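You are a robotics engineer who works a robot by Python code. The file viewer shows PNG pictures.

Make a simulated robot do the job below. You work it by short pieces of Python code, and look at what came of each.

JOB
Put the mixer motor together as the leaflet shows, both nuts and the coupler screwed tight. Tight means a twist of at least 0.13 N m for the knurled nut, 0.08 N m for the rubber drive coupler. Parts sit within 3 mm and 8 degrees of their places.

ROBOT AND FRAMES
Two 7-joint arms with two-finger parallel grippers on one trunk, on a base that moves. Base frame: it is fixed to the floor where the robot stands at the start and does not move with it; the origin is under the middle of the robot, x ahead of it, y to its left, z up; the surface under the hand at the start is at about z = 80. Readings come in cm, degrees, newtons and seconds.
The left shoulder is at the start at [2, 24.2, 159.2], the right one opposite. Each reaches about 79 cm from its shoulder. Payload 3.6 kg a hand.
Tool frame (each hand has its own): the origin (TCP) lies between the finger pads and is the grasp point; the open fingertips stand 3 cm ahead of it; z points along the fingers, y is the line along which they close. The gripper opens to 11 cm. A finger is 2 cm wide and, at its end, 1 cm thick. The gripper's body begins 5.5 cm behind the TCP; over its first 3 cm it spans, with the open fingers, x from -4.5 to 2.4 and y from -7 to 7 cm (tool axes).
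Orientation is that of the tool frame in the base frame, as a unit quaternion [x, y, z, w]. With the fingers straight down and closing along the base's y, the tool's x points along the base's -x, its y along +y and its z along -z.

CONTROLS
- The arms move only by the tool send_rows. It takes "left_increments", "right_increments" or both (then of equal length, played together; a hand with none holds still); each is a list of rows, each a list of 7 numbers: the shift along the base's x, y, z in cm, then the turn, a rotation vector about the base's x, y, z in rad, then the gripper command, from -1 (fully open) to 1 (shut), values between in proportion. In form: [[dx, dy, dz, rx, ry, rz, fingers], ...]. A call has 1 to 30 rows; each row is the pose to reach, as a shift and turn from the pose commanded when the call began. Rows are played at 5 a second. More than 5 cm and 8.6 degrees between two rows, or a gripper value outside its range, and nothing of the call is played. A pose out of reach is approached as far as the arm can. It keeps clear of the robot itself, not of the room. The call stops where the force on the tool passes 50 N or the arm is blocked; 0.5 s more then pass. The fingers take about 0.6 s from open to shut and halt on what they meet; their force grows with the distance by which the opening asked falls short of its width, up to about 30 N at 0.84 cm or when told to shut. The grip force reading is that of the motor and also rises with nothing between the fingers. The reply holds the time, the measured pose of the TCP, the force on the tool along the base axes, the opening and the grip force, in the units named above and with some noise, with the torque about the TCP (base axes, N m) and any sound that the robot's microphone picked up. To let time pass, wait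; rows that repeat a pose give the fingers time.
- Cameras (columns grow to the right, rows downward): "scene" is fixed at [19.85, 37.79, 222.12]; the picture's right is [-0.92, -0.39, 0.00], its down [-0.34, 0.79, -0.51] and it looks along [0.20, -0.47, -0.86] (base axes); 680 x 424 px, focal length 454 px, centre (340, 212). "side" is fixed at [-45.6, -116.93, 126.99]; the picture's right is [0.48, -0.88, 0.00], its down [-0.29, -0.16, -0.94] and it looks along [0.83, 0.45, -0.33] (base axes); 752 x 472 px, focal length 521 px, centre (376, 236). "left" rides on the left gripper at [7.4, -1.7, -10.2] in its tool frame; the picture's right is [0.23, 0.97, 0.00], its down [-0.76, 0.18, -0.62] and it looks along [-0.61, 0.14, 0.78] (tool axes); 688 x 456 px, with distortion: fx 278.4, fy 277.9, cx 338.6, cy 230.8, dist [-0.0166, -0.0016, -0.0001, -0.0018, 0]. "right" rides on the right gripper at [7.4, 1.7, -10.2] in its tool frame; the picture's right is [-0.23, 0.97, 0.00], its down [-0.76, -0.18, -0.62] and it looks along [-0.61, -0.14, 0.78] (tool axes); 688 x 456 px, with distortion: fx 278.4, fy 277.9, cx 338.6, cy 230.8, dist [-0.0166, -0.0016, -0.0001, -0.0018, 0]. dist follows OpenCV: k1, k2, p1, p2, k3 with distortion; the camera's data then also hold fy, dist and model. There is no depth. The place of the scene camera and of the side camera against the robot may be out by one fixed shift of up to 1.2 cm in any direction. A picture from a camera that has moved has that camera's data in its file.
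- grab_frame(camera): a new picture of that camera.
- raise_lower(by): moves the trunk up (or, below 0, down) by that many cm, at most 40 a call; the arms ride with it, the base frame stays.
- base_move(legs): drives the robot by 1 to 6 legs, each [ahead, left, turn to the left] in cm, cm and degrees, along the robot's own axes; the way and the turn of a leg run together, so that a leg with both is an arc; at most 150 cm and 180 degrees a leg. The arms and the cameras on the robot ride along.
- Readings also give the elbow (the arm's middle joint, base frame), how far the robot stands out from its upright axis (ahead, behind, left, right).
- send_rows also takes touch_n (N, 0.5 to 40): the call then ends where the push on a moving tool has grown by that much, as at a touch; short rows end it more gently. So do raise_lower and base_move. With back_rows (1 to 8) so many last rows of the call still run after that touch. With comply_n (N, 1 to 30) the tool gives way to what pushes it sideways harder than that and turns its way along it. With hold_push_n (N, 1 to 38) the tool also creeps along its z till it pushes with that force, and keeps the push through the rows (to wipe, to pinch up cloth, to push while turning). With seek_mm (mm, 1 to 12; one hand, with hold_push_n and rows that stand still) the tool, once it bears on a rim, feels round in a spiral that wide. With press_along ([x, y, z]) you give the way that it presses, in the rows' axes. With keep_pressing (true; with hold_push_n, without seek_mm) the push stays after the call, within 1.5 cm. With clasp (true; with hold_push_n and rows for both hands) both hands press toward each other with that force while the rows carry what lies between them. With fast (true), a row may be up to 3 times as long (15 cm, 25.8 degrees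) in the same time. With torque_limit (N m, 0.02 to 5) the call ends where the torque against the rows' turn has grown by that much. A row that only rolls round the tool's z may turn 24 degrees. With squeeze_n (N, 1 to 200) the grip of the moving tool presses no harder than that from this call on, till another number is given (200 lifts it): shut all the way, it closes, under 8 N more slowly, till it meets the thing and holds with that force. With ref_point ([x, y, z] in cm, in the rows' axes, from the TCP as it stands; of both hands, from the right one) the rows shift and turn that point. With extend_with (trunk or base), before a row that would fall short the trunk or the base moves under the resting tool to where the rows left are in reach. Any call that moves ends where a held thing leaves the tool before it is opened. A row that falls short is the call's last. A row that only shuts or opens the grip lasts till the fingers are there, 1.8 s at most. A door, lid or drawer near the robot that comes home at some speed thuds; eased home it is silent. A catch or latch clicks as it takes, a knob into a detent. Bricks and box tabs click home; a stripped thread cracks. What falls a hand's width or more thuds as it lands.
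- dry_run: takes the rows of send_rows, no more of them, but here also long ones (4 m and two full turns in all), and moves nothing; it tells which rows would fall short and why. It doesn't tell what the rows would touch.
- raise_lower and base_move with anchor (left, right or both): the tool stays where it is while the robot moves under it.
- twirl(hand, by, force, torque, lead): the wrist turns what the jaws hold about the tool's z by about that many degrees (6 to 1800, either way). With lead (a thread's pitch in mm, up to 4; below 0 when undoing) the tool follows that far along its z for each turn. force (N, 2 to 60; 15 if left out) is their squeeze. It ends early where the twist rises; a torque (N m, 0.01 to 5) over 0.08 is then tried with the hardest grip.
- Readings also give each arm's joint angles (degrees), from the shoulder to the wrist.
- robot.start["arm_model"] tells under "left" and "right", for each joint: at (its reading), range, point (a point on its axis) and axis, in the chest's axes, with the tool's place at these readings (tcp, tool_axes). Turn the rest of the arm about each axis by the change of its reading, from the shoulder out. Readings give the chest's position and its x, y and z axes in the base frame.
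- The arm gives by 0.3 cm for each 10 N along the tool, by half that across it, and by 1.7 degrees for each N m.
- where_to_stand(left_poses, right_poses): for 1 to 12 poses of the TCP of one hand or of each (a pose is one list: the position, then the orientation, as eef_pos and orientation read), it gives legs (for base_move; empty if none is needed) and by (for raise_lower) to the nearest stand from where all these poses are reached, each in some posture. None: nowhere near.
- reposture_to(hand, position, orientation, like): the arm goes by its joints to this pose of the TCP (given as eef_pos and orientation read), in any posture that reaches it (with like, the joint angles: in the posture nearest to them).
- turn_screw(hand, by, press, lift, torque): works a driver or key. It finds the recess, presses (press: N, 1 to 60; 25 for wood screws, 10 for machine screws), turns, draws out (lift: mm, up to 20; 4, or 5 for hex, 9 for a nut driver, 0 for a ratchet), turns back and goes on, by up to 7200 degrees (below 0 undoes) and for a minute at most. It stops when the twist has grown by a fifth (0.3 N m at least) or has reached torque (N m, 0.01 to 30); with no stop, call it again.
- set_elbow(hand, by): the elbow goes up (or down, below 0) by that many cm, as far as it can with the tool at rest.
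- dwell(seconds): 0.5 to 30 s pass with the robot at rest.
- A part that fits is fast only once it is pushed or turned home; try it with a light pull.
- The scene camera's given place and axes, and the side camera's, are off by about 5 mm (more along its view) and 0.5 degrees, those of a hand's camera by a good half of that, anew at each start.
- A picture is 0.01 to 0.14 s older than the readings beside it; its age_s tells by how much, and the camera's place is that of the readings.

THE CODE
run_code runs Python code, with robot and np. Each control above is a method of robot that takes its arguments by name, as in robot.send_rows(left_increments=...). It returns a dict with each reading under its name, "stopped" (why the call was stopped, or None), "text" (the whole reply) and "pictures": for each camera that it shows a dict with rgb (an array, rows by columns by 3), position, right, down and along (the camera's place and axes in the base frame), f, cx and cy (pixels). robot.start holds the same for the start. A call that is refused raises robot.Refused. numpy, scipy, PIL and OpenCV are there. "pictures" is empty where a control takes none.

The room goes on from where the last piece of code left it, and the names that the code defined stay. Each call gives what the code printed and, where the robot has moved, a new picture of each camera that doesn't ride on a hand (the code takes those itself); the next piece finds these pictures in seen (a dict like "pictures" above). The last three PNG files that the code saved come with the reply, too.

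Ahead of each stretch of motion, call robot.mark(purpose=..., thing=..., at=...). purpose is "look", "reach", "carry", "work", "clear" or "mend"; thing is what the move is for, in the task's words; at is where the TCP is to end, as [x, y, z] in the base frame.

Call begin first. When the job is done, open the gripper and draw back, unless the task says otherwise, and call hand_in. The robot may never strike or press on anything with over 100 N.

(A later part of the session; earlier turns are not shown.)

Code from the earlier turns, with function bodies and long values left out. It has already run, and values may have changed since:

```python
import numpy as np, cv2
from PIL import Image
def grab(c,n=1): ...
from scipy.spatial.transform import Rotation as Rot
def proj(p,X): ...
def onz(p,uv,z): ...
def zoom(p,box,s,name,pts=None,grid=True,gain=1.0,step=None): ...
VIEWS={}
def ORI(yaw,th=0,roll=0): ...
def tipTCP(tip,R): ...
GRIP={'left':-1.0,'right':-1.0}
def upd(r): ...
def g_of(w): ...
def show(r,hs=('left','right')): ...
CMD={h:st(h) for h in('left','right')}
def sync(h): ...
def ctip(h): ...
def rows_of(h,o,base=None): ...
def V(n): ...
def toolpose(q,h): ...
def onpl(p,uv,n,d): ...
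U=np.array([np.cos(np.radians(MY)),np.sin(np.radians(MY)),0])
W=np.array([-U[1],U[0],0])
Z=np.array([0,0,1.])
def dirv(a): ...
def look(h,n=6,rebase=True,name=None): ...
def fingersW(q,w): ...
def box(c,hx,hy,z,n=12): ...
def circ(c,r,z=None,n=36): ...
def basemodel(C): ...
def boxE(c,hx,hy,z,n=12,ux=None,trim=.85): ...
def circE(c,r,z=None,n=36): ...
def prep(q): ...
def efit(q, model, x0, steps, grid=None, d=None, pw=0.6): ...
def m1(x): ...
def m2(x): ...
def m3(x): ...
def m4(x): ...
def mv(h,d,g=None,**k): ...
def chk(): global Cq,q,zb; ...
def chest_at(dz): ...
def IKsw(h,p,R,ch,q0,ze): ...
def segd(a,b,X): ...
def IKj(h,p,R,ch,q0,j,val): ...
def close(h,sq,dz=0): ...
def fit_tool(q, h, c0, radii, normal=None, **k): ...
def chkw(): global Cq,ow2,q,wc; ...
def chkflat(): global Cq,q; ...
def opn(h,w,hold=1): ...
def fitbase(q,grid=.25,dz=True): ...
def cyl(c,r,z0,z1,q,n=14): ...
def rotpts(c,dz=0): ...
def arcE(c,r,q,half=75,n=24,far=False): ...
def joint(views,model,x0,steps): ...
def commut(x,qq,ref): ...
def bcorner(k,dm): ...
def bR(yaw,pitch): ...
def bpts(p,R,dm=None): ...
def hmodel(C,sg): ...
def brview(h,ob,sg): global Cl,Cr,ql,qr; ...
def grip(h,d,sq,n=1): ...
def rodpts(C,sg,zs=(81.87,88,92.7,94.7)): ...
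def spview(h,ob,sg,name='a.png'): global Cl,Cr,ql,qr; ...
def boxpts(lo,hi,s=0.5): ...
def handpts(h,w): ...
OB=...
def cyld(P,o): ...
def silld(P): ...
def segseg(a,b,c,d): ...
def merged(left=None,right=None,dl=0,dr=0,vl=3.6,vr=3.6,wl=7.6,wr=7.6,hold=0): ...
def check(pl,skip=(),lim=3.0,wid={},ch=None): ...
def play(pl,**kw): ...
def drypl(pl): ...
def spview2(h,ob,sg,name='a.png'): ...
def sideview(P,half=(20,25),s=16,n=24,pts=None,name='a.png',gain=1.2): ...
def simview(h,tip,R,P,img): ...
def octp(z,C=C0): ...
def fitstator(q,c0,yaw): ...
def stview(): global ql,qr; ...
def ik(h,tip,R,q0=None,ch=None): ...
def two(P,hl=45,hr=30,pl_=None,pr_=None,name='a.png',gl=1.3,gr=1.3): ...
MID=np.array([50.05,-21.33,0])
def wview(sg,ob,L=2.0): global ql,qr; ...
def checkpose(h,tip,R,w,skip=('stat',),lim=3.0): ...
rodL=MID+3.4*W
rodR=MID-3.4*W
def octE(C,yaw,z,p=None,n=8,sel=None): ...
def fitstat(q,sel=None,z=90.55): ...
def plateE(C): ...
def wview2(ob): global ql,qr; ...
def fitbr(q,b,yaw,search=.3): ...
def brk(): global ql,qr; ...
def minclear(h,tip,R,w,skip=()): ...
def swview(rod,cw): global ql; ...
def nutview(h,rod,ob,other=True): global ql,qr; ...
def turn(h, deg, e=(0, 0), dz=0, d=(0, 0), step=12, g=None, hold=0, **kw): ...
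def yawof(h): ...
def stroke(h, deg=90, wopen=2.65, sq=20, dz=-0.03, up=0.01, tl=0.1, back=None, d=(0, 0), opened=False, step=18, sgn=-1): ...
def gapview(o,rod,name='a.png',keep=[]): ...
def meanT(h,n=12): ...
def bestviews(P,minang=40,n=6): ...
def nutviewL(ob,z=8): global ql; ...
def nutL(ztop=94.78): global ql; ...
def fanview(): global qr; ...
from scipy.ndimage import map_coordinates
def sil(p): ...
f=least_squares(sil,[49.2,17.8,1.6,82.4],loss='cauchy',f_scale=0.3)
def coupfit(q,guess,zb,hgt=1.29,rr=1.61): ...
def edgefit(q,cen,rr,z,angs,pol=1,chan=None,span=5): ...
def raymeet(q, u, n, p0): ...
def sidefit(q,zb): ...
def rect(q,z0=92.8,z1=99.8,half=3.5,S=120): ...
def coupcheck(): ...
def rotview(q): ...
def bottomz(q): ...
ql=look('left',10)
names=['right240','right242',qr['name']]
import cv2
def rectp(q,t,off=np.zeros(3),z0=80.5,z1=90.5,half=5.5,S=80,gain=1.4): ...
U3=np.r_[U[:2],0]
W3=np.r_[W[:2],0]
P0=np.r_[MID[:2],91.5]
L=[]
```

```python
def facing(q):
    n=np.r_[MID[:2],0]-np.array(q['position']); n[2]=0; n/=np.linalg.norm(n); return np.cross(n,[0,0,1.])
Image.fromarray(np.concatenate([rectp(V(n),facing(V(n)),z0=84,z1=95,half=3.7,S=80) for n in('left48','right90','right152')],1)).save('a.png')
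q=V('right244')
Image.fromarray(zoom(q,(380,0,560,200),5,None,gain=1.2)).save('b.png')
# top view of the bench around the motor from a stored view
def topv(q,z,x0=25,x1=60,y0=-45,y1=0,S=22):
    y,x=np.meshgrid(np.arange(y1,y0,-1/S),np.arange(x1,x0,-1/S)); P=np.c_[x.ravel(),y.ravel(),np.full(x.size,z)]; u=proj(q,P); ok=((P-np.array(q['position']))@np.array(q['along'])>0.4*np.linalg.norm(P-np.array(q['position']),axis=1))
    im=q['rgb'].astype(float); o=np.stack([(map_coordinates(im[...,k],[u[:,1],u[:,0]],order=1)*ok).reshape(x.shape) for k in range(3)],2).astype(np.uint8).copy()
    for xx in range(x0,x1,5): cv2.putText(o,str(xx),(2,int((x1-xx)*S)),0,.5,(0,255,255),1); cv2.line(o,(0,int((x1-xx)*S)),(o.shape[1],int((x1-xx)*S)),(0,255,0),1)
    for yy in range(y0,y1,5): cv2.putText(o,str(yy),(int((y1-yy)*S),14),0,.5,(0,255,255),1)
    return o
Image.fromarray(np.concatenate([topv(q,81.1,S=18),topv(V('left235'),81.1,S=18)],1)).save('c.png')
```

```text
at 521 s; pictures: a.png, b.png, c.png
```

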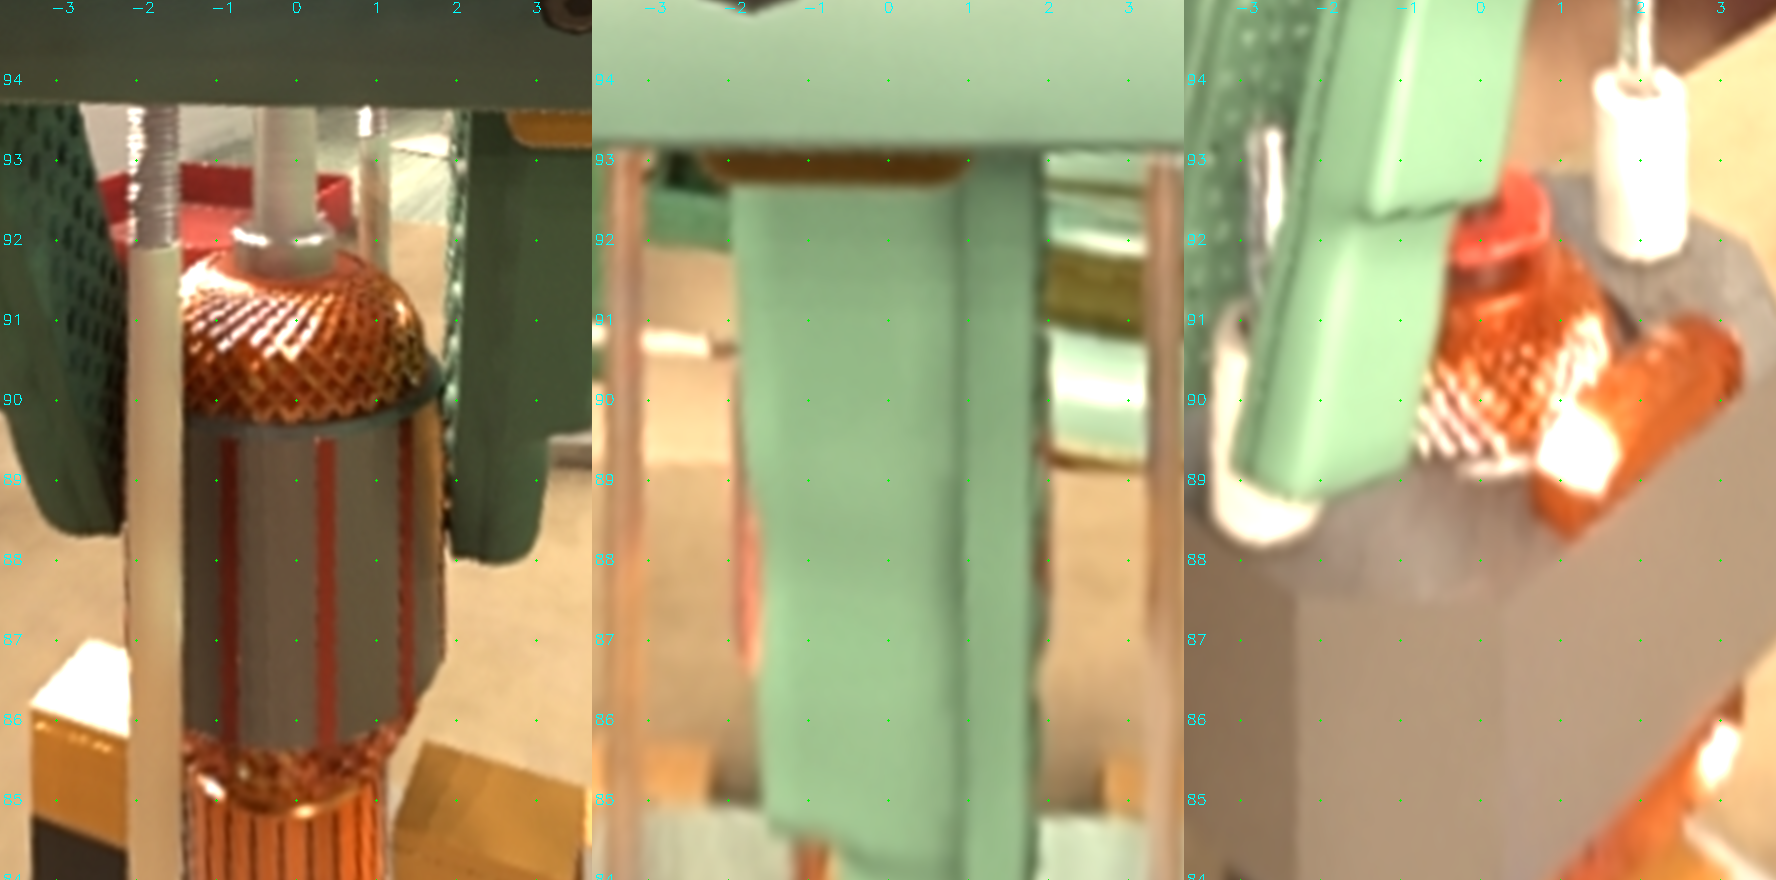

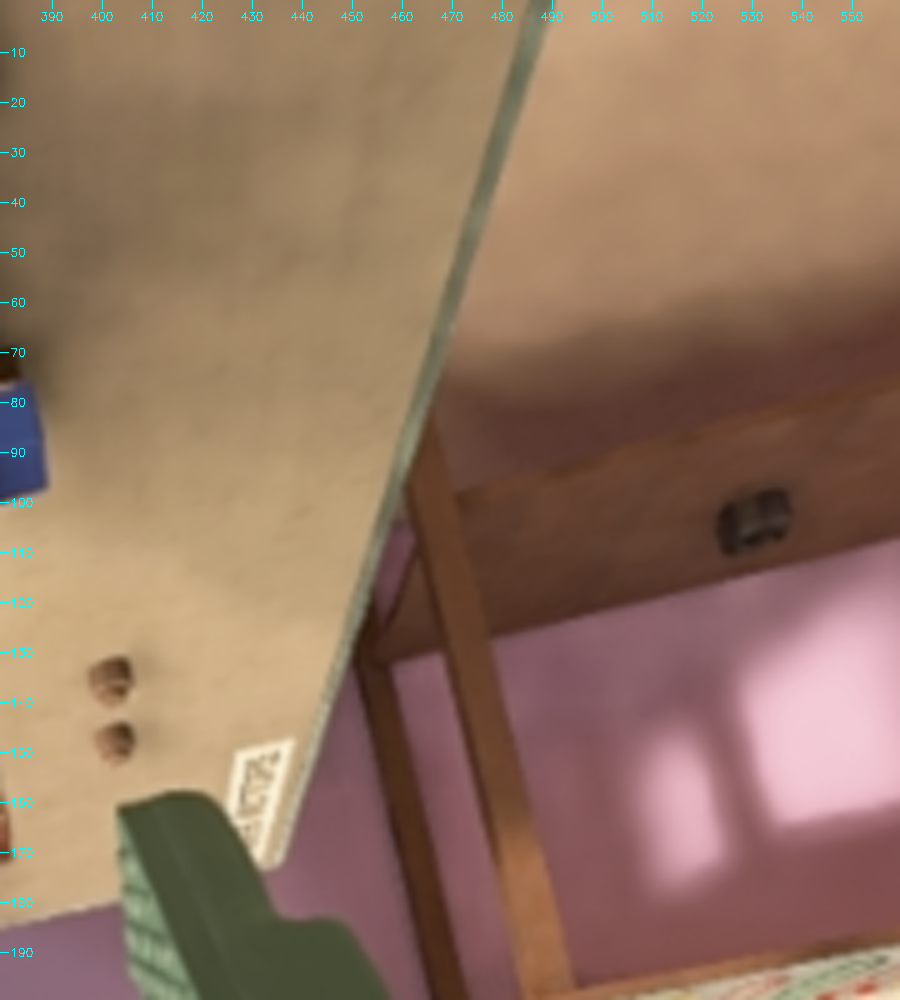

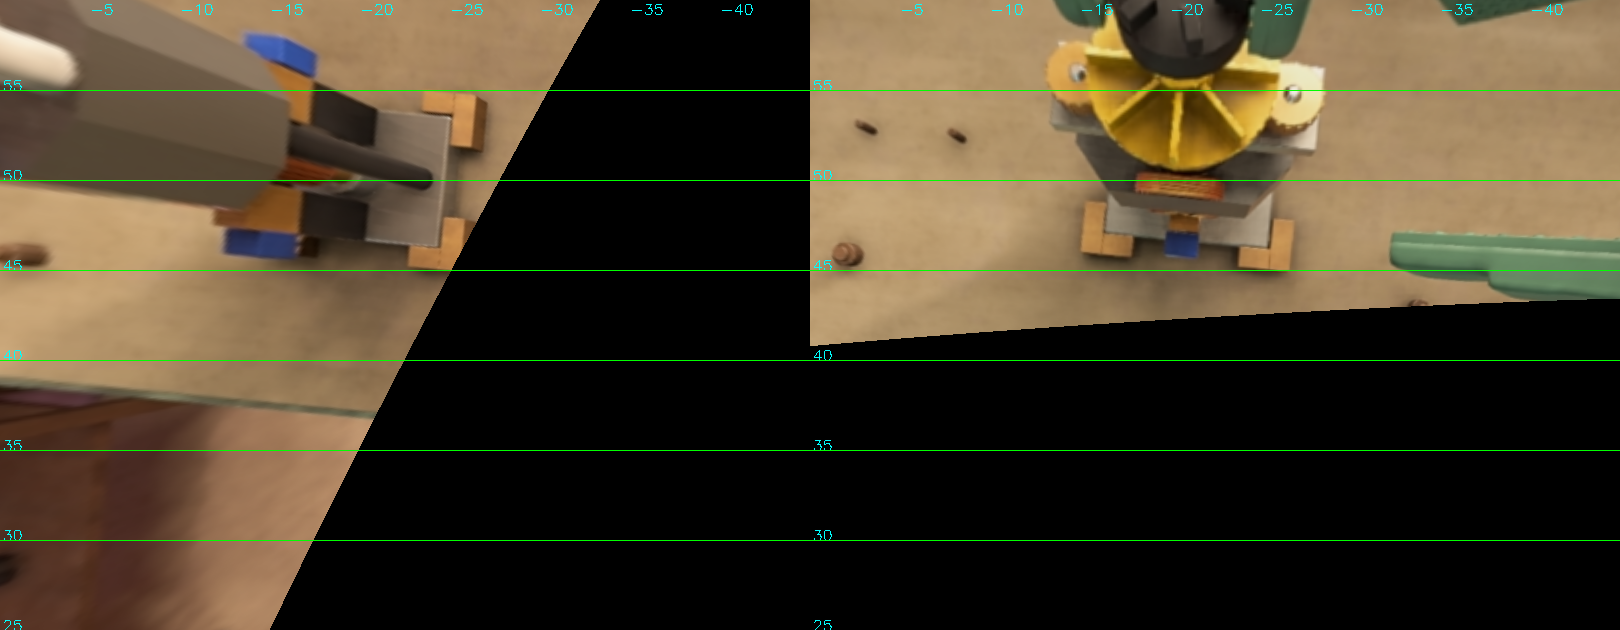

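```python
RH=ORI(174.83,-78); print(RH.round(2))
tH=np.r_[MID[:2]+0.45*U[:2],84.3]
rng=np.random.default_rng(0)
lims=np.array(robot.start['arm_model']['right']['range'])
for nm,tip in(('hold',tH),('pre',tH-6.5*U3+[0,0,0.3])):
    sols=[]
    for i in range(40):
        q0=lims[:,0]+rng.random(7)*(lims[:,1]-lims[:,0]); q,e,el=ik('right',tip,RH,q0)
        if e<0.1: sols.append((tuple(q),tuple(el)))
    print(nm,len(sols))
    for s_ in sorted(set(sols),key=lambda s:s[1][2])[::2]: print('  ',np.array(s_[0]),np.array(s_[1]))
    print('from now',ik('right',tip,RH))
    p=tipTCP(tip,RH); d=p-CMD['right'][0]; rv=Rot.from_matrix(RH@CMD['right'][1].T).as_rotvec()
    print(robot.dry_run(right_increments=[[*d,*rv,GRIP['right']]])['text'])
qq=Rot.from_matrix(RH).as_quat()
lp=[[*tipTCP(np.r_[MID[:2],97.3],ORI(y,0)),*Rot.from_matrix(ORI(y,0)).as_quat()] for y in(-10,-130,-260)]
rp=[[*tipTCP(t,RH),*qq] for t in(tH,tH-6.5*U3+[0,0,0.3])]
print(robot.where_to_stand(left_poses=lp,right_poses=rp)['text'])
```

```text
[[ 0.21 -0.09  0.97]
 [-0.02 -1.   -0.09]
 [ 0.98  0.   -0.21]]
hold 13
   [  2.  18. -47. 124. -41. -73. -94.] [ 11. -41.  84.]
   [ 19.  28. -65. 124.  95.  95.  48.] [ 19. -46.  86.]
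   [ -19.  -12.  -23.  124.  -52.  -32. -133.] [  1. -27.  87.]
   [  28.   31.  -76.  124.  -20. -105.  -65.] [ 23. -48.  88.]
   [ -23.  -22.  -18.  124.  -43.  -21. -153.] [  0. -21.  89.]
   [ 37.  33. -85. 124.  93. 114.  49.] [ 26. -48.  90.]
   [  73.   24. -123.  124.   90.  153.   51.] [ 39. -45.  99.]
from now (array([  68.,   27., -118.,  124.,   29., -147.,  -10.]), np.float64(0.0), array([ 37., -46.,  98.]))
every row is in reach
pre 29
   [ -4.  22. -56. 130. -48. -81. -87.] [  8. -43.  85.]
   [ -5.  21. -55. 130.  86.  79.  47.] [  7. -43.  85.]
   [-10.  17. -50. 130. -53. -72. -93.] [  5. -41.  85.]
   [ -17.   11.  -42.  130.  -59.  -59. -100.] [  1. -38.  86.]
   [  16.   30.  -76.  130.  -31. -107.  -68.] [ 17. -47.  86.]
   [ 13.  29. -73. 130.  82. 103.  44.] [ 16. -47.  86.]
   [  11.   29.  -71.  130.  -35. -101.  -73.] [ 15. -47.  86.]
   [  19.   31.  -79.  130.  -28. -110.  -66.] [ 18. -47.  87.]
   [-24.   3. -36. 130.  91.  47.  48.] [ -2. -34.  87.]
   [  34.   32.  -93.  130.  -12. -128.  -49.] [ 24. -48.  89.]
   [  39.   31.  -99.  130.   -4. -135.  -41.] [ 27. -47.  90.]
   [-34. -15. -26. 130.  98.  22.  44.] [ -6. -25.  91.]
   [-35. -16. -25. 130.  99.  20.  44.] [ -6. -24.  92.]
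   [-38. -22. -22. 130. 106.  13.  38.] [ -6. -21.  93.]
   [-38. -22. -22. 130. 107.  13.  37.] [ -6. -21.  93.]
from now (array([  53.,   27., -113.,  130.,   24., -160.,  -11.]), np.float64(0.0), array([ 32., -46.,  92.]))
right hand would fall short: row 1 (row 1: joint 4 at its end (1 is at the shoulder); short by 10.0 cm and 83.0 degrees; the last pose is in reach with the trunk moved by 5.0 cm; with extend_with the robot looks for a place from which the rows are in reach)
legs: [[7.5, 0.0, 0.0]]
by: 10.0
at 521 s; pictures: scene, side
```

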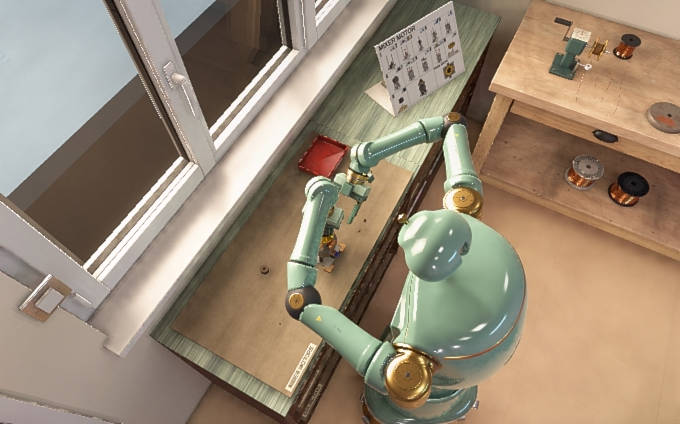

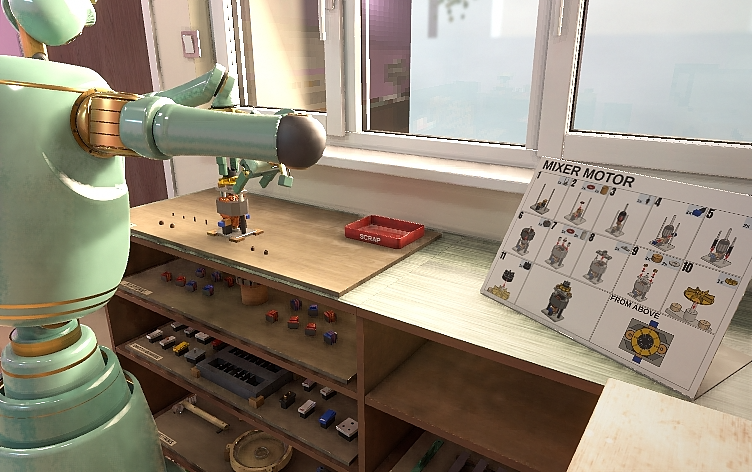

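```python
tP=tH-6.3*U3+[0,0,0.9]
OB['blueA']=(MID[:2]-4.0*U[:2],1.0,85.5); OB['blueB']=(MID[:2]+4.0*U[:2],1.0,85.5); OB['coup']=(MID[:2].copy(),1.65,98.8)
g3=g_of(3.0)
cands={
'A':[(np.array([45,-30,93.]),ORI(115,10),g_of(5)),(np.array([42,-26,88.]),ORI(140,-35),g_of(4)),(np.array([42.5,-22,86.]),ORI(160,-62),g3),(tP,RH,g3)],
'B':[(np.array([46,-31,90.]),ORI(120,15),g_of(5)),(np.array([43,-28,86.]),ORI(150,-25),g_of(4)),(np.array([42.5,-23,85.]),ORI(165,-58),g3),(tP,RH,g3)],
'C':[(np.array([45,-30,93.]),ORI(100,0),g_of(5)),(np.array([42,-25,88.]),ORI(125,-40),g_of(4)),(np.array([42.5,-22,86.]),ORI(152,-66),g3),(tP,RH,g3)],
}
for k,wr in cands.items():
    pl=merged(None,wr,vr=3.0); print(k); check(pl,lim=1.5); drypl(pl)
```

```text
A
23 rows; arm axes [ 7.5 19. ] hands [0.3 9. ] {('right', 'finger', 'br00'): (1.39, 9), ('right', 'IK', ''): (-4.86, 22), ('right', 'finger', 'blueA'): (1.33, 22)} end q {'right': array([ 107.,  -19., -146.,  132.,  114., -163.,   68.])}
right hand would fall short: row 17, 18, 19, 20, 21, 22, 23 (row 17: the arm would meet the robot's body; short by 1.1 cm and 7.0 degrees; the last pose is in reach with the trunk moved by 5.0 cm; with extend_with the robot looks for a place from which the rows are in reach)
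B
23 rows; arm axes [ 7.4 20. ] hands [0.2 7. ] {('right', 'finger', 'br00'): (1.44, 9), ('right', 'IK', ''): (-4.86, 22), ('right', 'finger', 'blueA'): (1.21, 20)} end q {'right': array([ 107.,  -19., -146.,  132.,  114., -163.,   68.])}
right hand would fall short: row 18, 19, 20, 21, 22, 23 (row 18: the arm would meet the robot's body; short by 1.0 cm and 7.0 degrees; the last pose is in reach with the trunk moved by 5.0 cm; with extend_with the robot looks for a place from which the rows are in reach)
C
23 rows; arm axes [ 7.6 22. ] hands [0.1 9. ] {('right', 'finger', 'br00'): (1.05, 9), ('right', 'finger', 'nutA'): (1.48, 8), ('right', 'body', 'coup'): (1.13, 8), ('right', 'finger', 'stat'): (0.88, 11), ('right', 'IK', ''): (-4.86, 22), ('right', 'finger', 'blueA'): (1.33, 21)} end q {'right': array([ 107.,  -19., -146.,  132.,  114., -163.,   68.])}
right hand would fall short: row 9, 10, 11, 12, 13, 14, 15, 16, 17, 18, 19, 20, 21, 22, 23 (row 9: the arm would meet the other arm; short by 0.8 cm and 4.0 degrees; the last pose is in reach with the trunk moved by 5.0 cm; with extend_with the robot looks for a place from which the rows are in reach)
at 521 s; pictures: scene, side
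```

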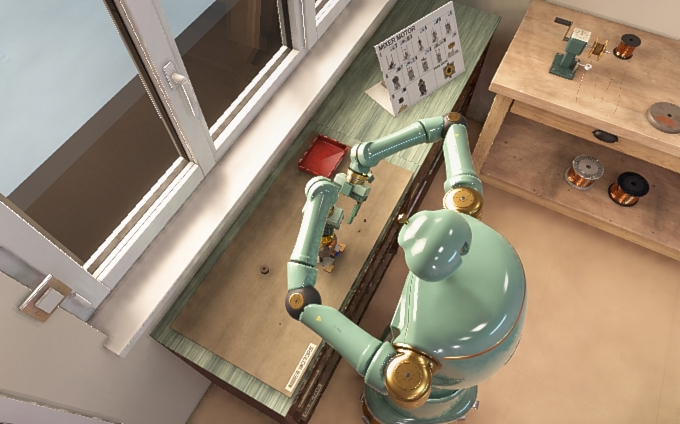

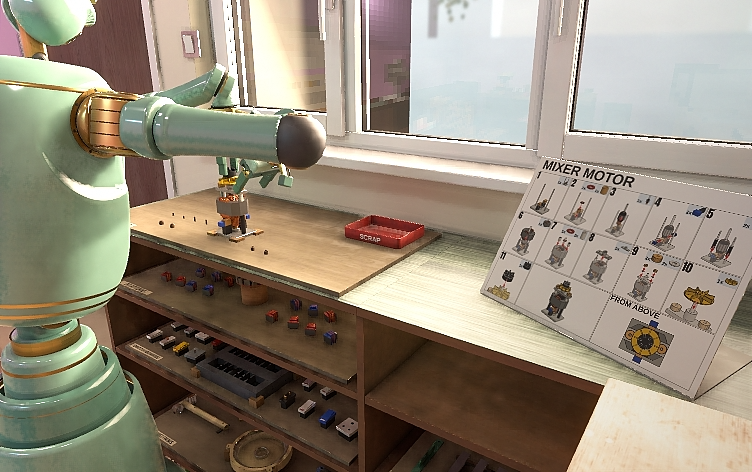

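```python
def trystand(D,wr,verbose=True):
    D=np.array([D[0],D[1],D[2] if len(D)>2 else 0.]); tl=ctip('left')
    wl=[(tl-D,ORI(-200,0),g_of(4.2)),(tl-D,ORI(-110,0),g_of(4.2)),(tl-D,ORI(-20,0),g_of(4.2))]
    w2=[(t-D,R,g) for t,R,g in wr]+[(tH-D,RH,g3)]
    pl=merged(wl,w2,vr=3.0,wl=20,dr=6); check(pl,lim=-9); drypl(pl)
pathA=[(np.array([40,-33,92.]),ORI(120,10),g_of(5)),(np.array([39,-27,88.]),ORI(155,-35),g_of(4)),(np.array([40.5,-22,86.5]),ORI(170,-64),g3),(tP,RH,g3)]
for D in [(-6,0),(-6,-6),(-9,-5),(-9,-10),(-12,-8),(-6,-3,8),(-9,-6,6)]:
    print(D); trystand(D,pathA)
```

```text
(-6, 0)
31 rows; arm axes [14.9  0. ] hands [ 3.1 18. ] {('right', 'IK', ''): (-0.5, 27)} end q {'left': array([ 121.,  -16., -114.,   56.,  151.,  -94.,   72.]), 'right': array([  99.,    6., -146.,  117.,   58., -139.,   21.])}
left hand would fall short: row 11, 12, 13, 14, 15, 16, 17, 18, 19, 20, 21, 22, 23, 24, 25, 26, 27, 28, 29, 30 (row 11: joint 2, 6, 7 at its end (1 is at the shoulder); short by 0.3 cm and 129.0 degrees; another posture of the arm reaches the last pose; with extend_with the robot looks for a place from which the rows are in reach)
right hand would fall short: row 24, 25, 26, 27 (row 24: the arm would meet the robot's body; short by 0.3 cm and 2.0 degrees; another posture of the arm reaches the last pose; with extend_with the robot looks for a place from which the rows are in reach)
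(-6, -6)
31 rows; arm axes [15.2 16. ] hands [ 3.1 18. ] {} end q {'left': array([ 126.,   -5., -118.,   72.,  150.,  -86.,   70.]), 'right': array([ 101.,   -8., -146.,  110.,   69., -135.,   24.])}
left hand would fall short: row 11, 12, 13, 14, 15, 16, 17, 18, 19, 20, 21, 22, 23, 24, 25, 26, 27, 28, 29, 30 (row 11: joint 6, 7 at its end (1 is at the shoulder); short by 0.1 cm and 123.0 degrees; another posture of the arm reaches the last pose; with extend_with the robot looks for a place from which the rows are in reach)
right hand would fall short: row 16, 23, 24, 25, 26, 27, 28 (row 16: the arm would meet the other arm; short by 0.7 cm and 4.0 degrees; another posture of the arm reaches the last pose; with extend_with the robot looks for a place from which the rows are in reach)
(-9, -5)
31 rows; arm axes [15.2 16. ] hands [ 3.1 18. ] {} end q {'left': array([ 120.,   -8., -114.,   59.,  149.,  -94.,   68.]), 'right': array([ 102.,   -4., -146.,  107.,   60., -126.,   15.])}
left hand would fall short: row 11, 12, 13, 14, 15, 16, 17, 18, 19, 20, 21, 22, 23, 24, 25, 26, 27, 28, 29, 30 (row 11: joint 6, 7 at its end (1 is at the shoulder); short by 0.1 cm and 134.0 degrees; another posture of the arm reaches the last pose; with extend_with the robot looks for a place from which the rows are in reach)
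(-9, -10)
31 rows; arm axes [15.2 16. ] hands [ 3.1 18. ] {} end q {'left': array([ 123.,    0., -116.,   70.,  147.,  -90.,   67.]), 'right': array([ 102.,  -14., -146.,  100.,   66., -122.,   14.])}
left hand would fall short: row 11, 12, 13, 14, 15, 16, 17, 18, 19, 20, 21, 22, 23, 24, 25, 26, 27, 28, 29, 30 (row 11: joint 6, 7 at its end (1 is at the shoulder); short by 0.1 cm and 132.0 degrees; another posture of the arm reaches the last pose; with extend_with the robot looks for a place from which the rows are in reach)
right hand would fall short: row 16 (row 16: the arm would meet the other arm; short by 1.0 cm and 6.0 degrees; another posture of the arm reaches the last pose; with extend_with the robot looks for a place from which the rows are in reach)
(-12, -8)
31 rows; arm axes [15.2 16. ] hands [ 3.1 18. ] {} end q {'left': array([ 116.,   -5., -110.,   54.,  146.,  -99.,   65.]), 'right': array([ 100.,   -6., -143.,   98.,   56., -117.,    5.])}
left hand would fall short: row 12, 13, 14, 15, 16, 17, 18, 19, 20, 21, 22, 23, 24, 25, 26, 27, 28, 29, 30 (row 12: joint 6, 7 at its end (1 is at the shoulder); short by 0.1 cm and 141.0 degrees; another posture of the arm reaches the last pose; with extend_with the robot looks for a place from which the rows are in reach)
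(-6, -3, 8)
31 rows; arm axes [14.9  0. ] hands [ 3.1 18. ] {} end q {'left': array([ 107.,   -8., -107.,   65.,  131.,  -92.,   78.]), 'right': array([  85.,    1., -146.,   99.,   50., -132.,   16.])}
left hand would fall short: row 11, 12, 13, 14, 15, 16, 17, 18, 19, 20, 21, 22, 23, 24, 25, 26, 27, 28, 29, 30 (row 11: joint 6, 7 at its end (1 is at the shoulder); short by 0.2 cm and 137.0 degrees; another posture of the arm reaches the last pose; with extend_with the robot looks for a place from which the rows are in reach)
(-9, -6, 6)
31 rows; arm axes [15.2 16. ] hands [ 3.1 18. ] {} end q {'left': array([ 109.,   -5., -107.,   62.,  134.,  -94.,   72.]), 'right': array([  90.,   -5., -146.,   95.,   52., -124.,   11.])}
left hand would fall short: row 11, 12, 13, 14, 15, 16, 17, 18, 19, 20, 21, 22, 23, 24, 25, 26, 27, 28, 29, 30 (row 11: joint 6, 7 at its end (1 is at the shoulder); short by 0.1 cm and 141.0 degrees; another posture of the arm reaches the last pose; with extend_with the robot looks for a place from which the rows are in reach)
at 521 s; pictures: scene, side
```

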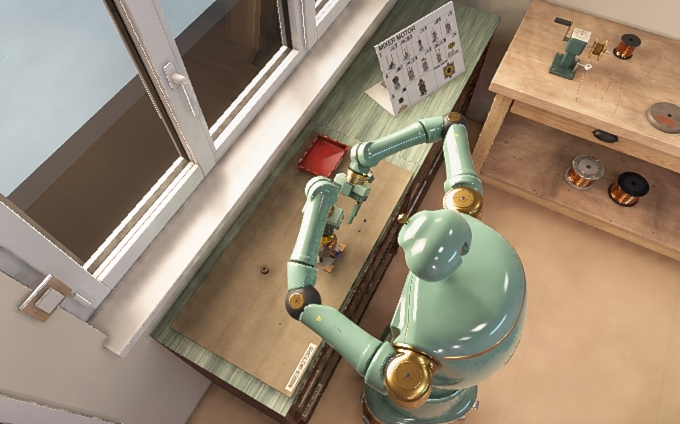

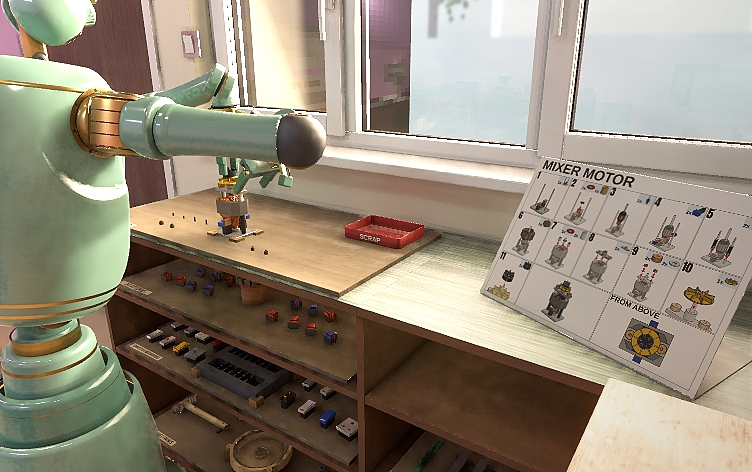

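```python
qsn=grab('scene',6)
for u,z in [((468,186),0),((488,118),85),((488,118),75),((640,285),0)]:
    print(u,z,onz(qsn,np.array(u,float),z))
D=np.array([-11,-6.5,0.])
zax=-CMD['left'][1][:,2]
rows=[[*(-D),0,0,0,g_of(5)]]+[[*(-D),*(zax*np.radians(a)),g_of(5)] for a in range(20,290,20)]
print(robot.dry_run(left_increments=rows)['text'])
cx=np.array([4.92,-10.06,0])+D
Image.fromarray(zoom(qsn,(300,100,680,424),3,None,pts=proj(qsn,np.r_[circ(cx,33,0,60)[:,:3],circ(cx,33,20,60)[:,:3]]))).save('a.png')
```

```text
(468, 186) 0 [   9.84 -130.24    0.  ]
(488, 118) 85 [  14.91 -101.21   85.  ]
(488, 118) 75 [  14.55 -111.34   75.  ]
(640, 285) 0 [ -88.53 -104.96    0.  ]
every row is in reach
at 521 s; pictures: scene, side, a.png
```

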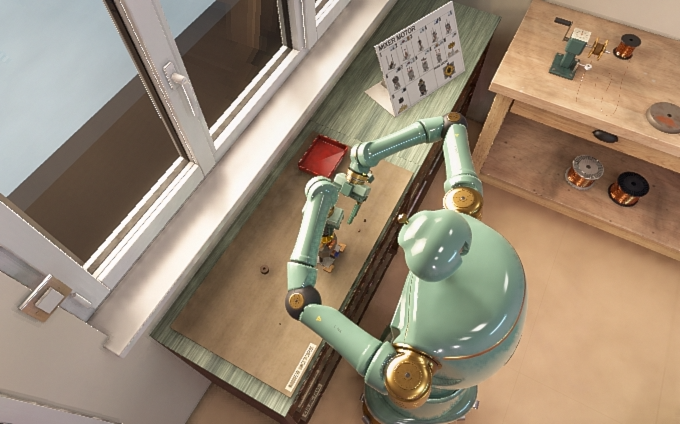

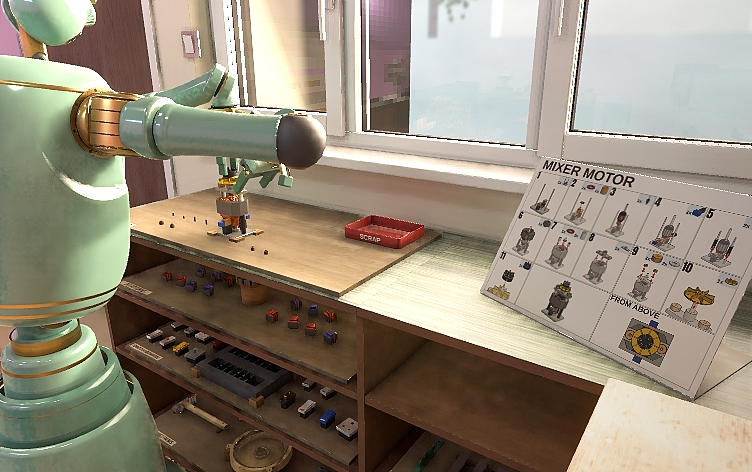

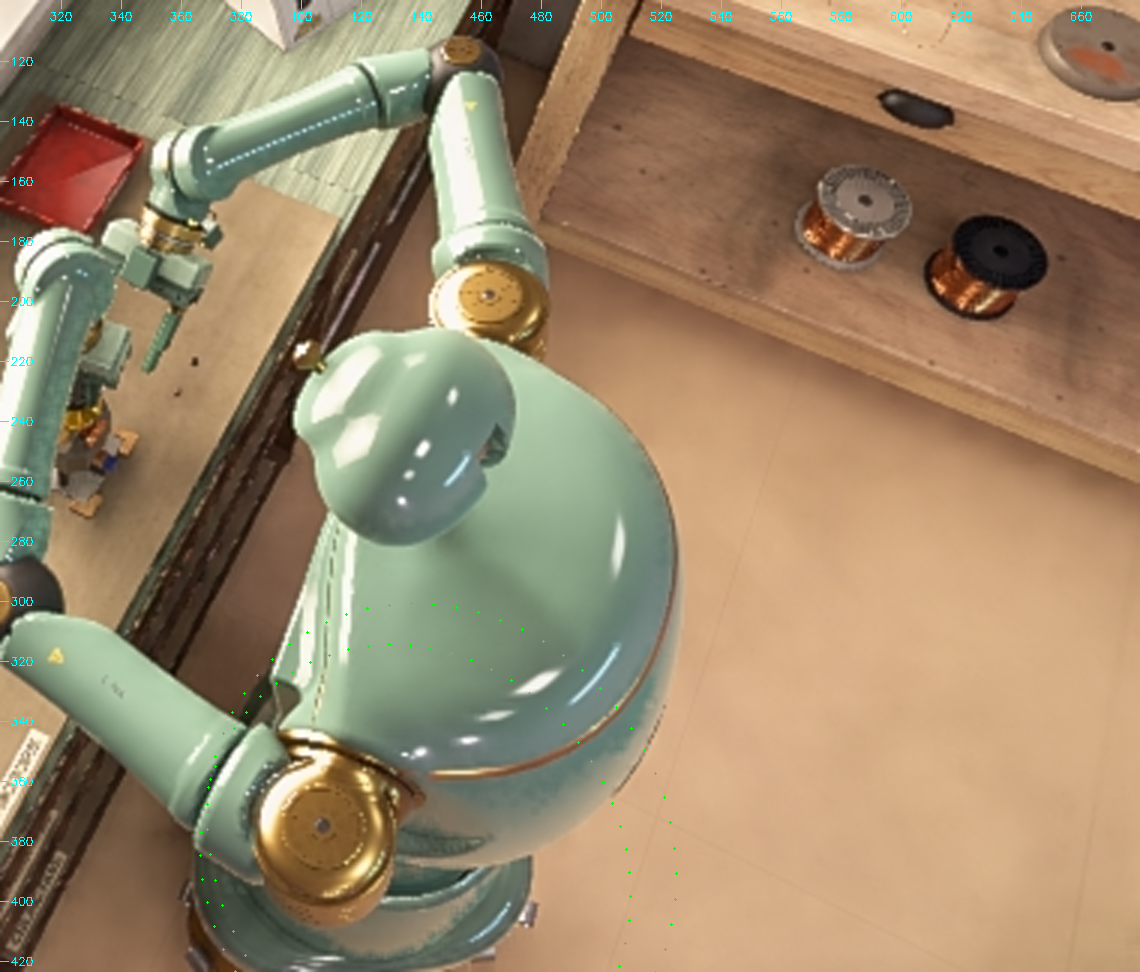

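```python
robot.mark(purpose='reach',thing="rotor's commutator (to hold the rotor while the coupler is screwed on)",at=list(np.round(tipTCP(tH,RH),1)))
r=opn('left',5.8,hold=0)
r=upd(robot.base_move(legs=[[-11,-6.5,0]],anchor='left')); print(r['stopped'], r['robot x, y, heading'], r['chest position']); show(r,('left','right'))
sync('left'); sync('right')
ql=look('left',14)
f,e=edgefit(ql,MID,2.87,95.35,np.arange(200,330,4),pol=-1,chan=[.5,.5,-1],span=8); print('fan',f,e)
Image.fromarray(zoom(ql,(247,90,427,270),5,None,gain=1.3,pts=proj(ql,np.r_[circ(MID,1.61,96.8,24)[:,:3],circ(MID,2.87,95.35,36)[:,:3]]))).save('a.png')
```

```text
None [-6.2, -16.43, -0.1] [0.52, -16.08, 114.84]
t 525.1 stopped: None
  left tcp [ 49.83 -20.93 100.31] tip [ 49.82 -20.94  97.31] z [-0. -0. -1.] y [-1.   -0.05  0.  ] F [0.4, -0.6, 1.0] T [0.0, 0.0, 0.0] w 5.8 gf 0.0 
     q [92.2, -8.6, -61.4, 55.4, 119.0, -139.8, -155.8] elb [32.39, 1.26, 111.45]
  right tcp [ 37.22 -37.22  96.98] tip [ 37.6  -35.13  94.86] z [ 0.13  0.7  -0.71] y [-0.98  0.18 -0.  ] F [-0.4, -1.3, 0.2] T [0.0, -0.01, -0.02] w 7.0 gf 0.0 
     q [87.7, 75.0, -83.5, 122.4, 129.2, -59.0, -28.2] elb [13.16, -69.7, 112.3]
Traceback (most recent call last):
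  File "code221", line 5, in <module>
    ql=look('left',14)
  File "code20", line 5, in look
    p,R=toolpose(q,h); q['tip']=p+3*R[:,2]; q['R']=R
        ~~~~~~~~^^^^^
  File "code15", line 58, in toolpose
    t=toolcam(h); R=Rcam(q).T@Rcam(t); return q['position']-R@t['position'],R
  File "code15", line 54, in toolcam
    p=dict(P0[h]); p['position']=MT[h].copy(); p['right'],p['down'],p['along']=MR[h]
           ~~^^^
IndexError: only integers, slices (`:`), ellipsis (`...`), numpy.newaxis (`None`) and integer or boolean arrays are valid indices
at 525 s; pictures: scene, side
```

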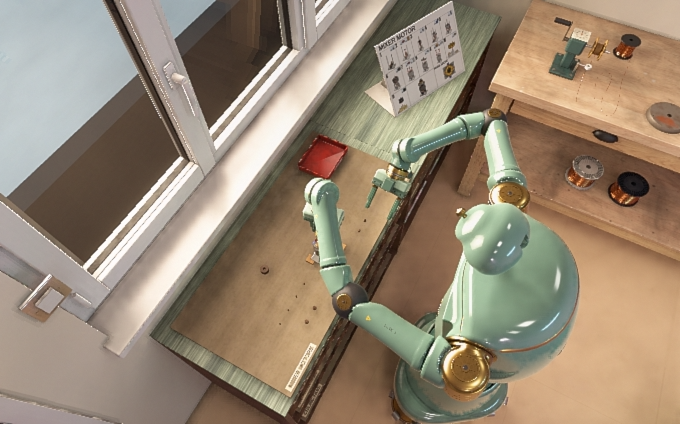

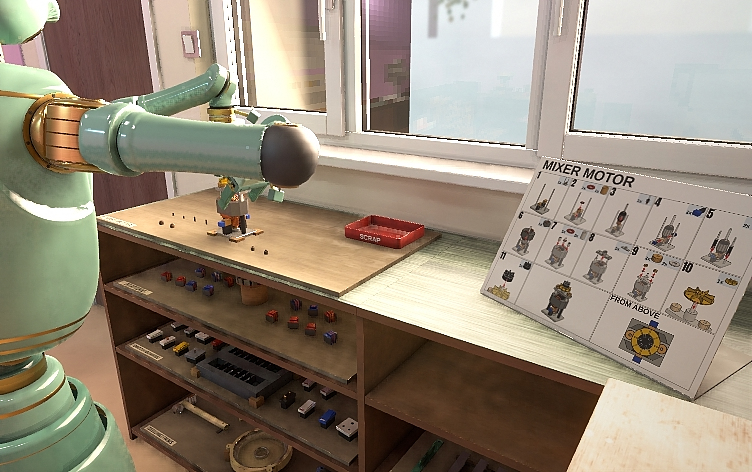

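```python
import types, builtins
used={}
for k,fn in list(globals().items()):
    if isinstance(fn,types.FunctionType) and fn.__code__.co_filename.startswith('code'):
        def names(co):
            s=set(co.co_names)
            for c_ in co.co_consts:
                if isinstance(c_,types.CodeType): s|=names(c_)
            return s
        for n in names(fn.__code__):
            if n in globals() and not isinstance(globals()[n],(types.FunctionType,types.ModuleType,type)): used.setdefault(n,[]).append(k)
print({k:v[:3] for k,v in used.items()})
P0=robot.start['pictures']; print(P0.keys())
```

```text
{'robot': ['grab', 'tryw', 'dry'], 'VIEWS': ['addview', 'BA', 'V'], 'OBS': ['addobs', 'BA', 'take'], 'CAL': ['corr', 'BA'], 'MR': ['BA', 'toolcam'], 'VOFF': ['BA', 'V'], 'MT': ['BA', 'nomR', 'toolcam'], 'P0': ['BA', 'toolcam'], 'FC': ['BA'], 'PTS': ['BA', 'autofit'], 'SC': ['BA'], 'x': ['BA', 'IK', 'fitc'], 'GP': ['BA'], 'RD': ['ORI'], 'LAST': ['upd', 'st', 'show'], 'AM': ['FK', 'IK', 'IKsw'], 'CMD': ['sync', 'ctip', 'dense'], 'GRIP': ['dense', 'go', 'close'], 'MID': ['rect', 'wview', 'fitstat'], 'RAD': ['autofit'], 'FIT': ['autofit', 'take'], 'bad': ['take'], 'NV': ['look'], 'Q': ['look'], 'U': ['box', 'basemodel', 'boxE'], 'W': ['box', 'basemodel', 'hmodel'], 'Z': ['boxE', 'close', 'hmodel'], 'C0': ['m1', 'm2', 'm4'], 'zb': ['m3', 'chk'], 'Cq': ['chk', 'chkw', 'chkflat'], 'q': ['chk', 'chkw', 'chkflat'], 'offb': ['chk'], 'TR': ['chest_at'], 'wc': ['chkw'], 'ow': ['chkw'], 'ow2': ['chkw'], 'prof': ['rotpts'], 'BD': ['bpts'], 'Cr': ['brview', 'spview'], 'qr': ['brview', 'spview', 'stview'], 'UWZ': ['brview'], 'ql': ['brview', 'spview', 'stview'], 'Cl': ['brview', 'spview'], 'OB': ['check', 'checkpose', 'minclear'], 'OCT': ['octp'], 'upT': ['stview'], 'MY': ['stview',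 'fitstat', 'brk'], 'obT': ['stview'], 'OP': ['octE'], 'rodR': ['wview2', 'fanview'], 'obB': ['brk'], 'upB': ['brk'], 'rodL': ['nutviewL', 'fanview'], 'cN': ['nutL'], 'obF': ['fanview'], 'E': ['sil'], 'obC': ['coupcheck'], 'RH': ['trystand'], 'tH': ['trystand'], 'g3': ['trystand']}
dict_keys(['scene', 'right', 'left', 'side'])
at 525 s; pictures: none, as the robot has not moved
```

```python
p,R=toolpose(V('left243'),'left'); print(p+3*R[:,2])
ql=look('left',14)
f,e=edgefit(ql,MID,2.87,95.35,np.arange(205,330,4),pol=-1,chan=[.5,.5,-1],span=8); print('fan',f,e)
Image.fromarray(zoom(ql,(247,90,427,270),5,None,gain=1.3,pts=proj(ql,np.r_[circ(f,1.61,96.75,24)[:,:3],circ(f,2.87,95.35,36)[:,:3]]))).save('a.png')
tP=tH-6.5*U3+[0,0,0.7]
wr=[(np.array([37.5,-33,92.5]),ORI(120,12),g_of(5)),(np.array([38.5,-27,89.]),ORI(155,-33),g_of(4)),(np.array([40.5,-21.8,87.]),ORI(171,-64),g3),(tP,RH,g3)]
pl=merged(None,wr,vr=3.0); check(pl,lim=2); drypl(pl)
# lowest points of the right hand over the bench
for i,(p,R,g) in enumerate(pl['right']):
    tip=p+3*R[:,2]; o={}
    for k,P in handpts('right',3.0).items():
        Pw=tip+P@R.T; m=(Pw[:,:2]-MID[:2])@U[:2]>-13.8
        if m.any(): o[k]=round(Pw[m,2].min(),1)
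    if i>len(pl['right'])-8: print(i,o)
Pw={k:tH+P@RH.T for k,P in handpts('right',3.0).items()}
print({k:round(P[(P[:,:2]-MID[:2])@U[:2]>-13.8,2].min(),2) for k,P in Pw.items()})
```

```text
[ 50.05 -21.23  97.28]
left246 tip [ 49.75 -20.84  97.49] vs cmd [-0.08  0.1   0.18] [0.04 0.09 0.11]
fan [ 49.91 -21.23   2.75] 0.022664886321653643
23 rows; arm axes [16.4 10. ] hands [ 5.7 12. ] {('right', 'finger', 'blueA'): (1.45, 22), ('right', 'finger', 'stat'): (1.74, 22)} end q {'right': array([  95.,   -2., -138.,  112.,   69., -145.,   21.])}
every row is in reach
16 {'finger': np.float64(87.6), 'body': np.float64(95.9), 'cam': np.float64(101.8)}
17 {'finger': np.float64(87.1), 'cam': np.float64(102.5)}
18 {'finger': np.float64(86.6)}
19 {'finger': np.float64(86.0)}
20 {'finger': np.float64(85.1)}
21 {'finger': np.float64(84.3)}
22 {'finger': np.float64(84.0)}
{'finger': np.float64(83.32), 'body': np.float64(81.68), 'upper': np.float64(82.33), 'cam': np.float64(90.75)}
at 525 s; pictures: scene, side, a.png
```

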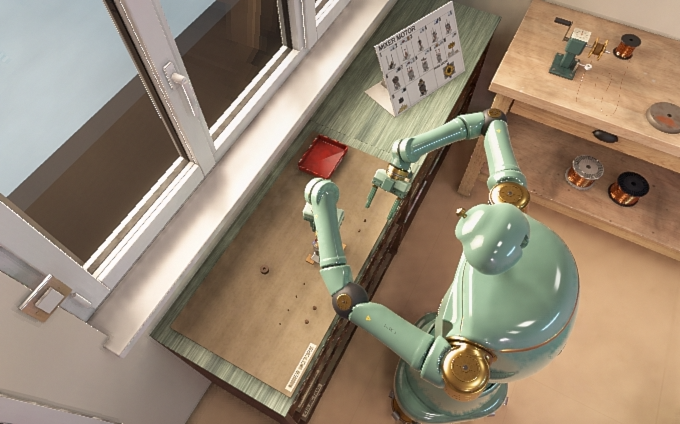

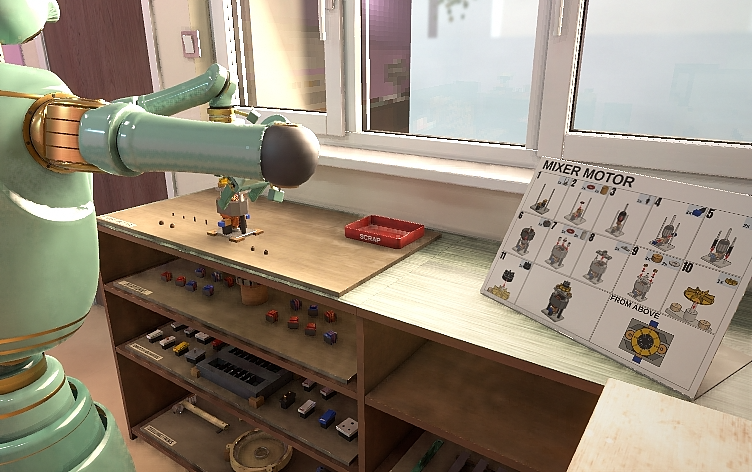

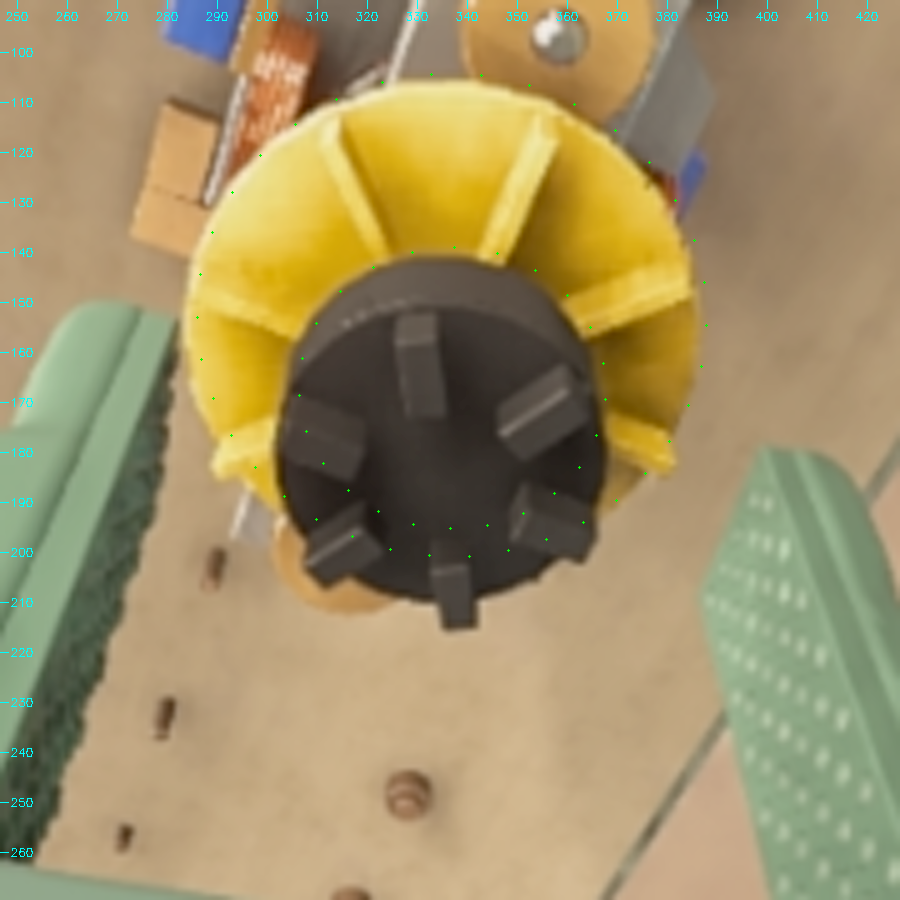

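```python
n=len(pl['right']); zax=-CMD['left'][1][:,2]; dsh=np.array([0.17,-0.22,-0.1]); back=270
lrows=[]
for k in range(1,n+1):
    s=min(1,k/16); s=s*s*(3-2*s)*0.5+s*0.5
    lrows.append([*(dsh*min(1,k/6)),*(zax*np.radians(back*s)),g_of(5.8+(4.4-5.8)*min(1,k/16))])
rrows=rows_of('right',pl['right'])
print(robot.dry_run(left_increments=lrows,right_increments=rrows)['text'])
r=upd(robot.send_rows(left_increments=lrows,right_increments=rrows)); show(r,('left','right'))
sync('left'); GRIP['left']=g_of(4.4); CMD['right']=pl['right'][-1][:2]; GRIP['right']=g3
if r['stopped']: sync('right')
ql=look('left',12); qr=look('right',14)
def boxp(u0,u1,w0,w1,z0,z1):
    return np.array([np.r_[MID[:2],0]+u*U3+w*W3+z*Z for u in np.linspace(u0,u1,5) for w in (w0,w1) for z in (z0,z1)])
def holdview(q):
    pts=np.r_[boxp(-4.6,-3.55,-.8,.8,84.3,85.4),circ(rodL,.62,81.8,12)[:,:3],circ(rodR,.62,81.8,12)[:,:3]]
    return zoom(q,(240,60,440,280),5,None,gain=1.5,pts=proj(q,pts))
Image.fromarray(holdview(qr)).save('a.png')
Image.fromarray(zoom(ql,(247,90,427,270),5,None,gain=1.3,pts=proj(ql,np.r_[circ(MID,1.61,96.75,24)[:,:3],circ(MID,2.87,95.35,36)[:,:3]]))).save('b.png')
```

```text
every row is in reach
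t 530.1 stopped: None
  left tcp [ 50.05 -21.19 100.2 ] tip [ 50.04 -21.18  97.2 ] z [-0.  0. -1.] y [-0.04  1.    0.  ] F [0.7, -0.8, -0.2] T [-0.03, -0.03, -0.01] w 4.42 gf 0.0 
     q [115.0, -7.1, -106.9, 53.8, 144.1, -101.3, 91.3] elb [32.35, 1.6, 121.21]
  right tcp [ 41.36 -20.25  85.42] tip [ 44.29 -20.51  84.81] z [ 0.98 -0.09 -0.2 ] y [-0.09 -1.    0.  ] F [-0.2, -0.6, -1.1] T [0.0, 0.02, -0.02] w 2.95 gf 0.0 
     q [95.8, -3.5, -139.2, 111.2, 69.1, -144.2, 21.5] elb [33.16, -36.62, 109.68]
  | left joints allow a turn about the tool's z of: [290.0, -90.0]
  | right joints allow a turn about the tool's z of: [270.0, -200.0]
left247 tip [ 50.07 -21.15  97.27] vs cmd [0.02 0.03 0.06] [0.05 0.12 0.09]
right248 tip [ 44.1  -20.64  84.87] vs cmd [ 0.08  0.14 -0.13] [-0.09 -0.12  0.09]
at 530 s; pictures: scene, side, a.png, b.png
```

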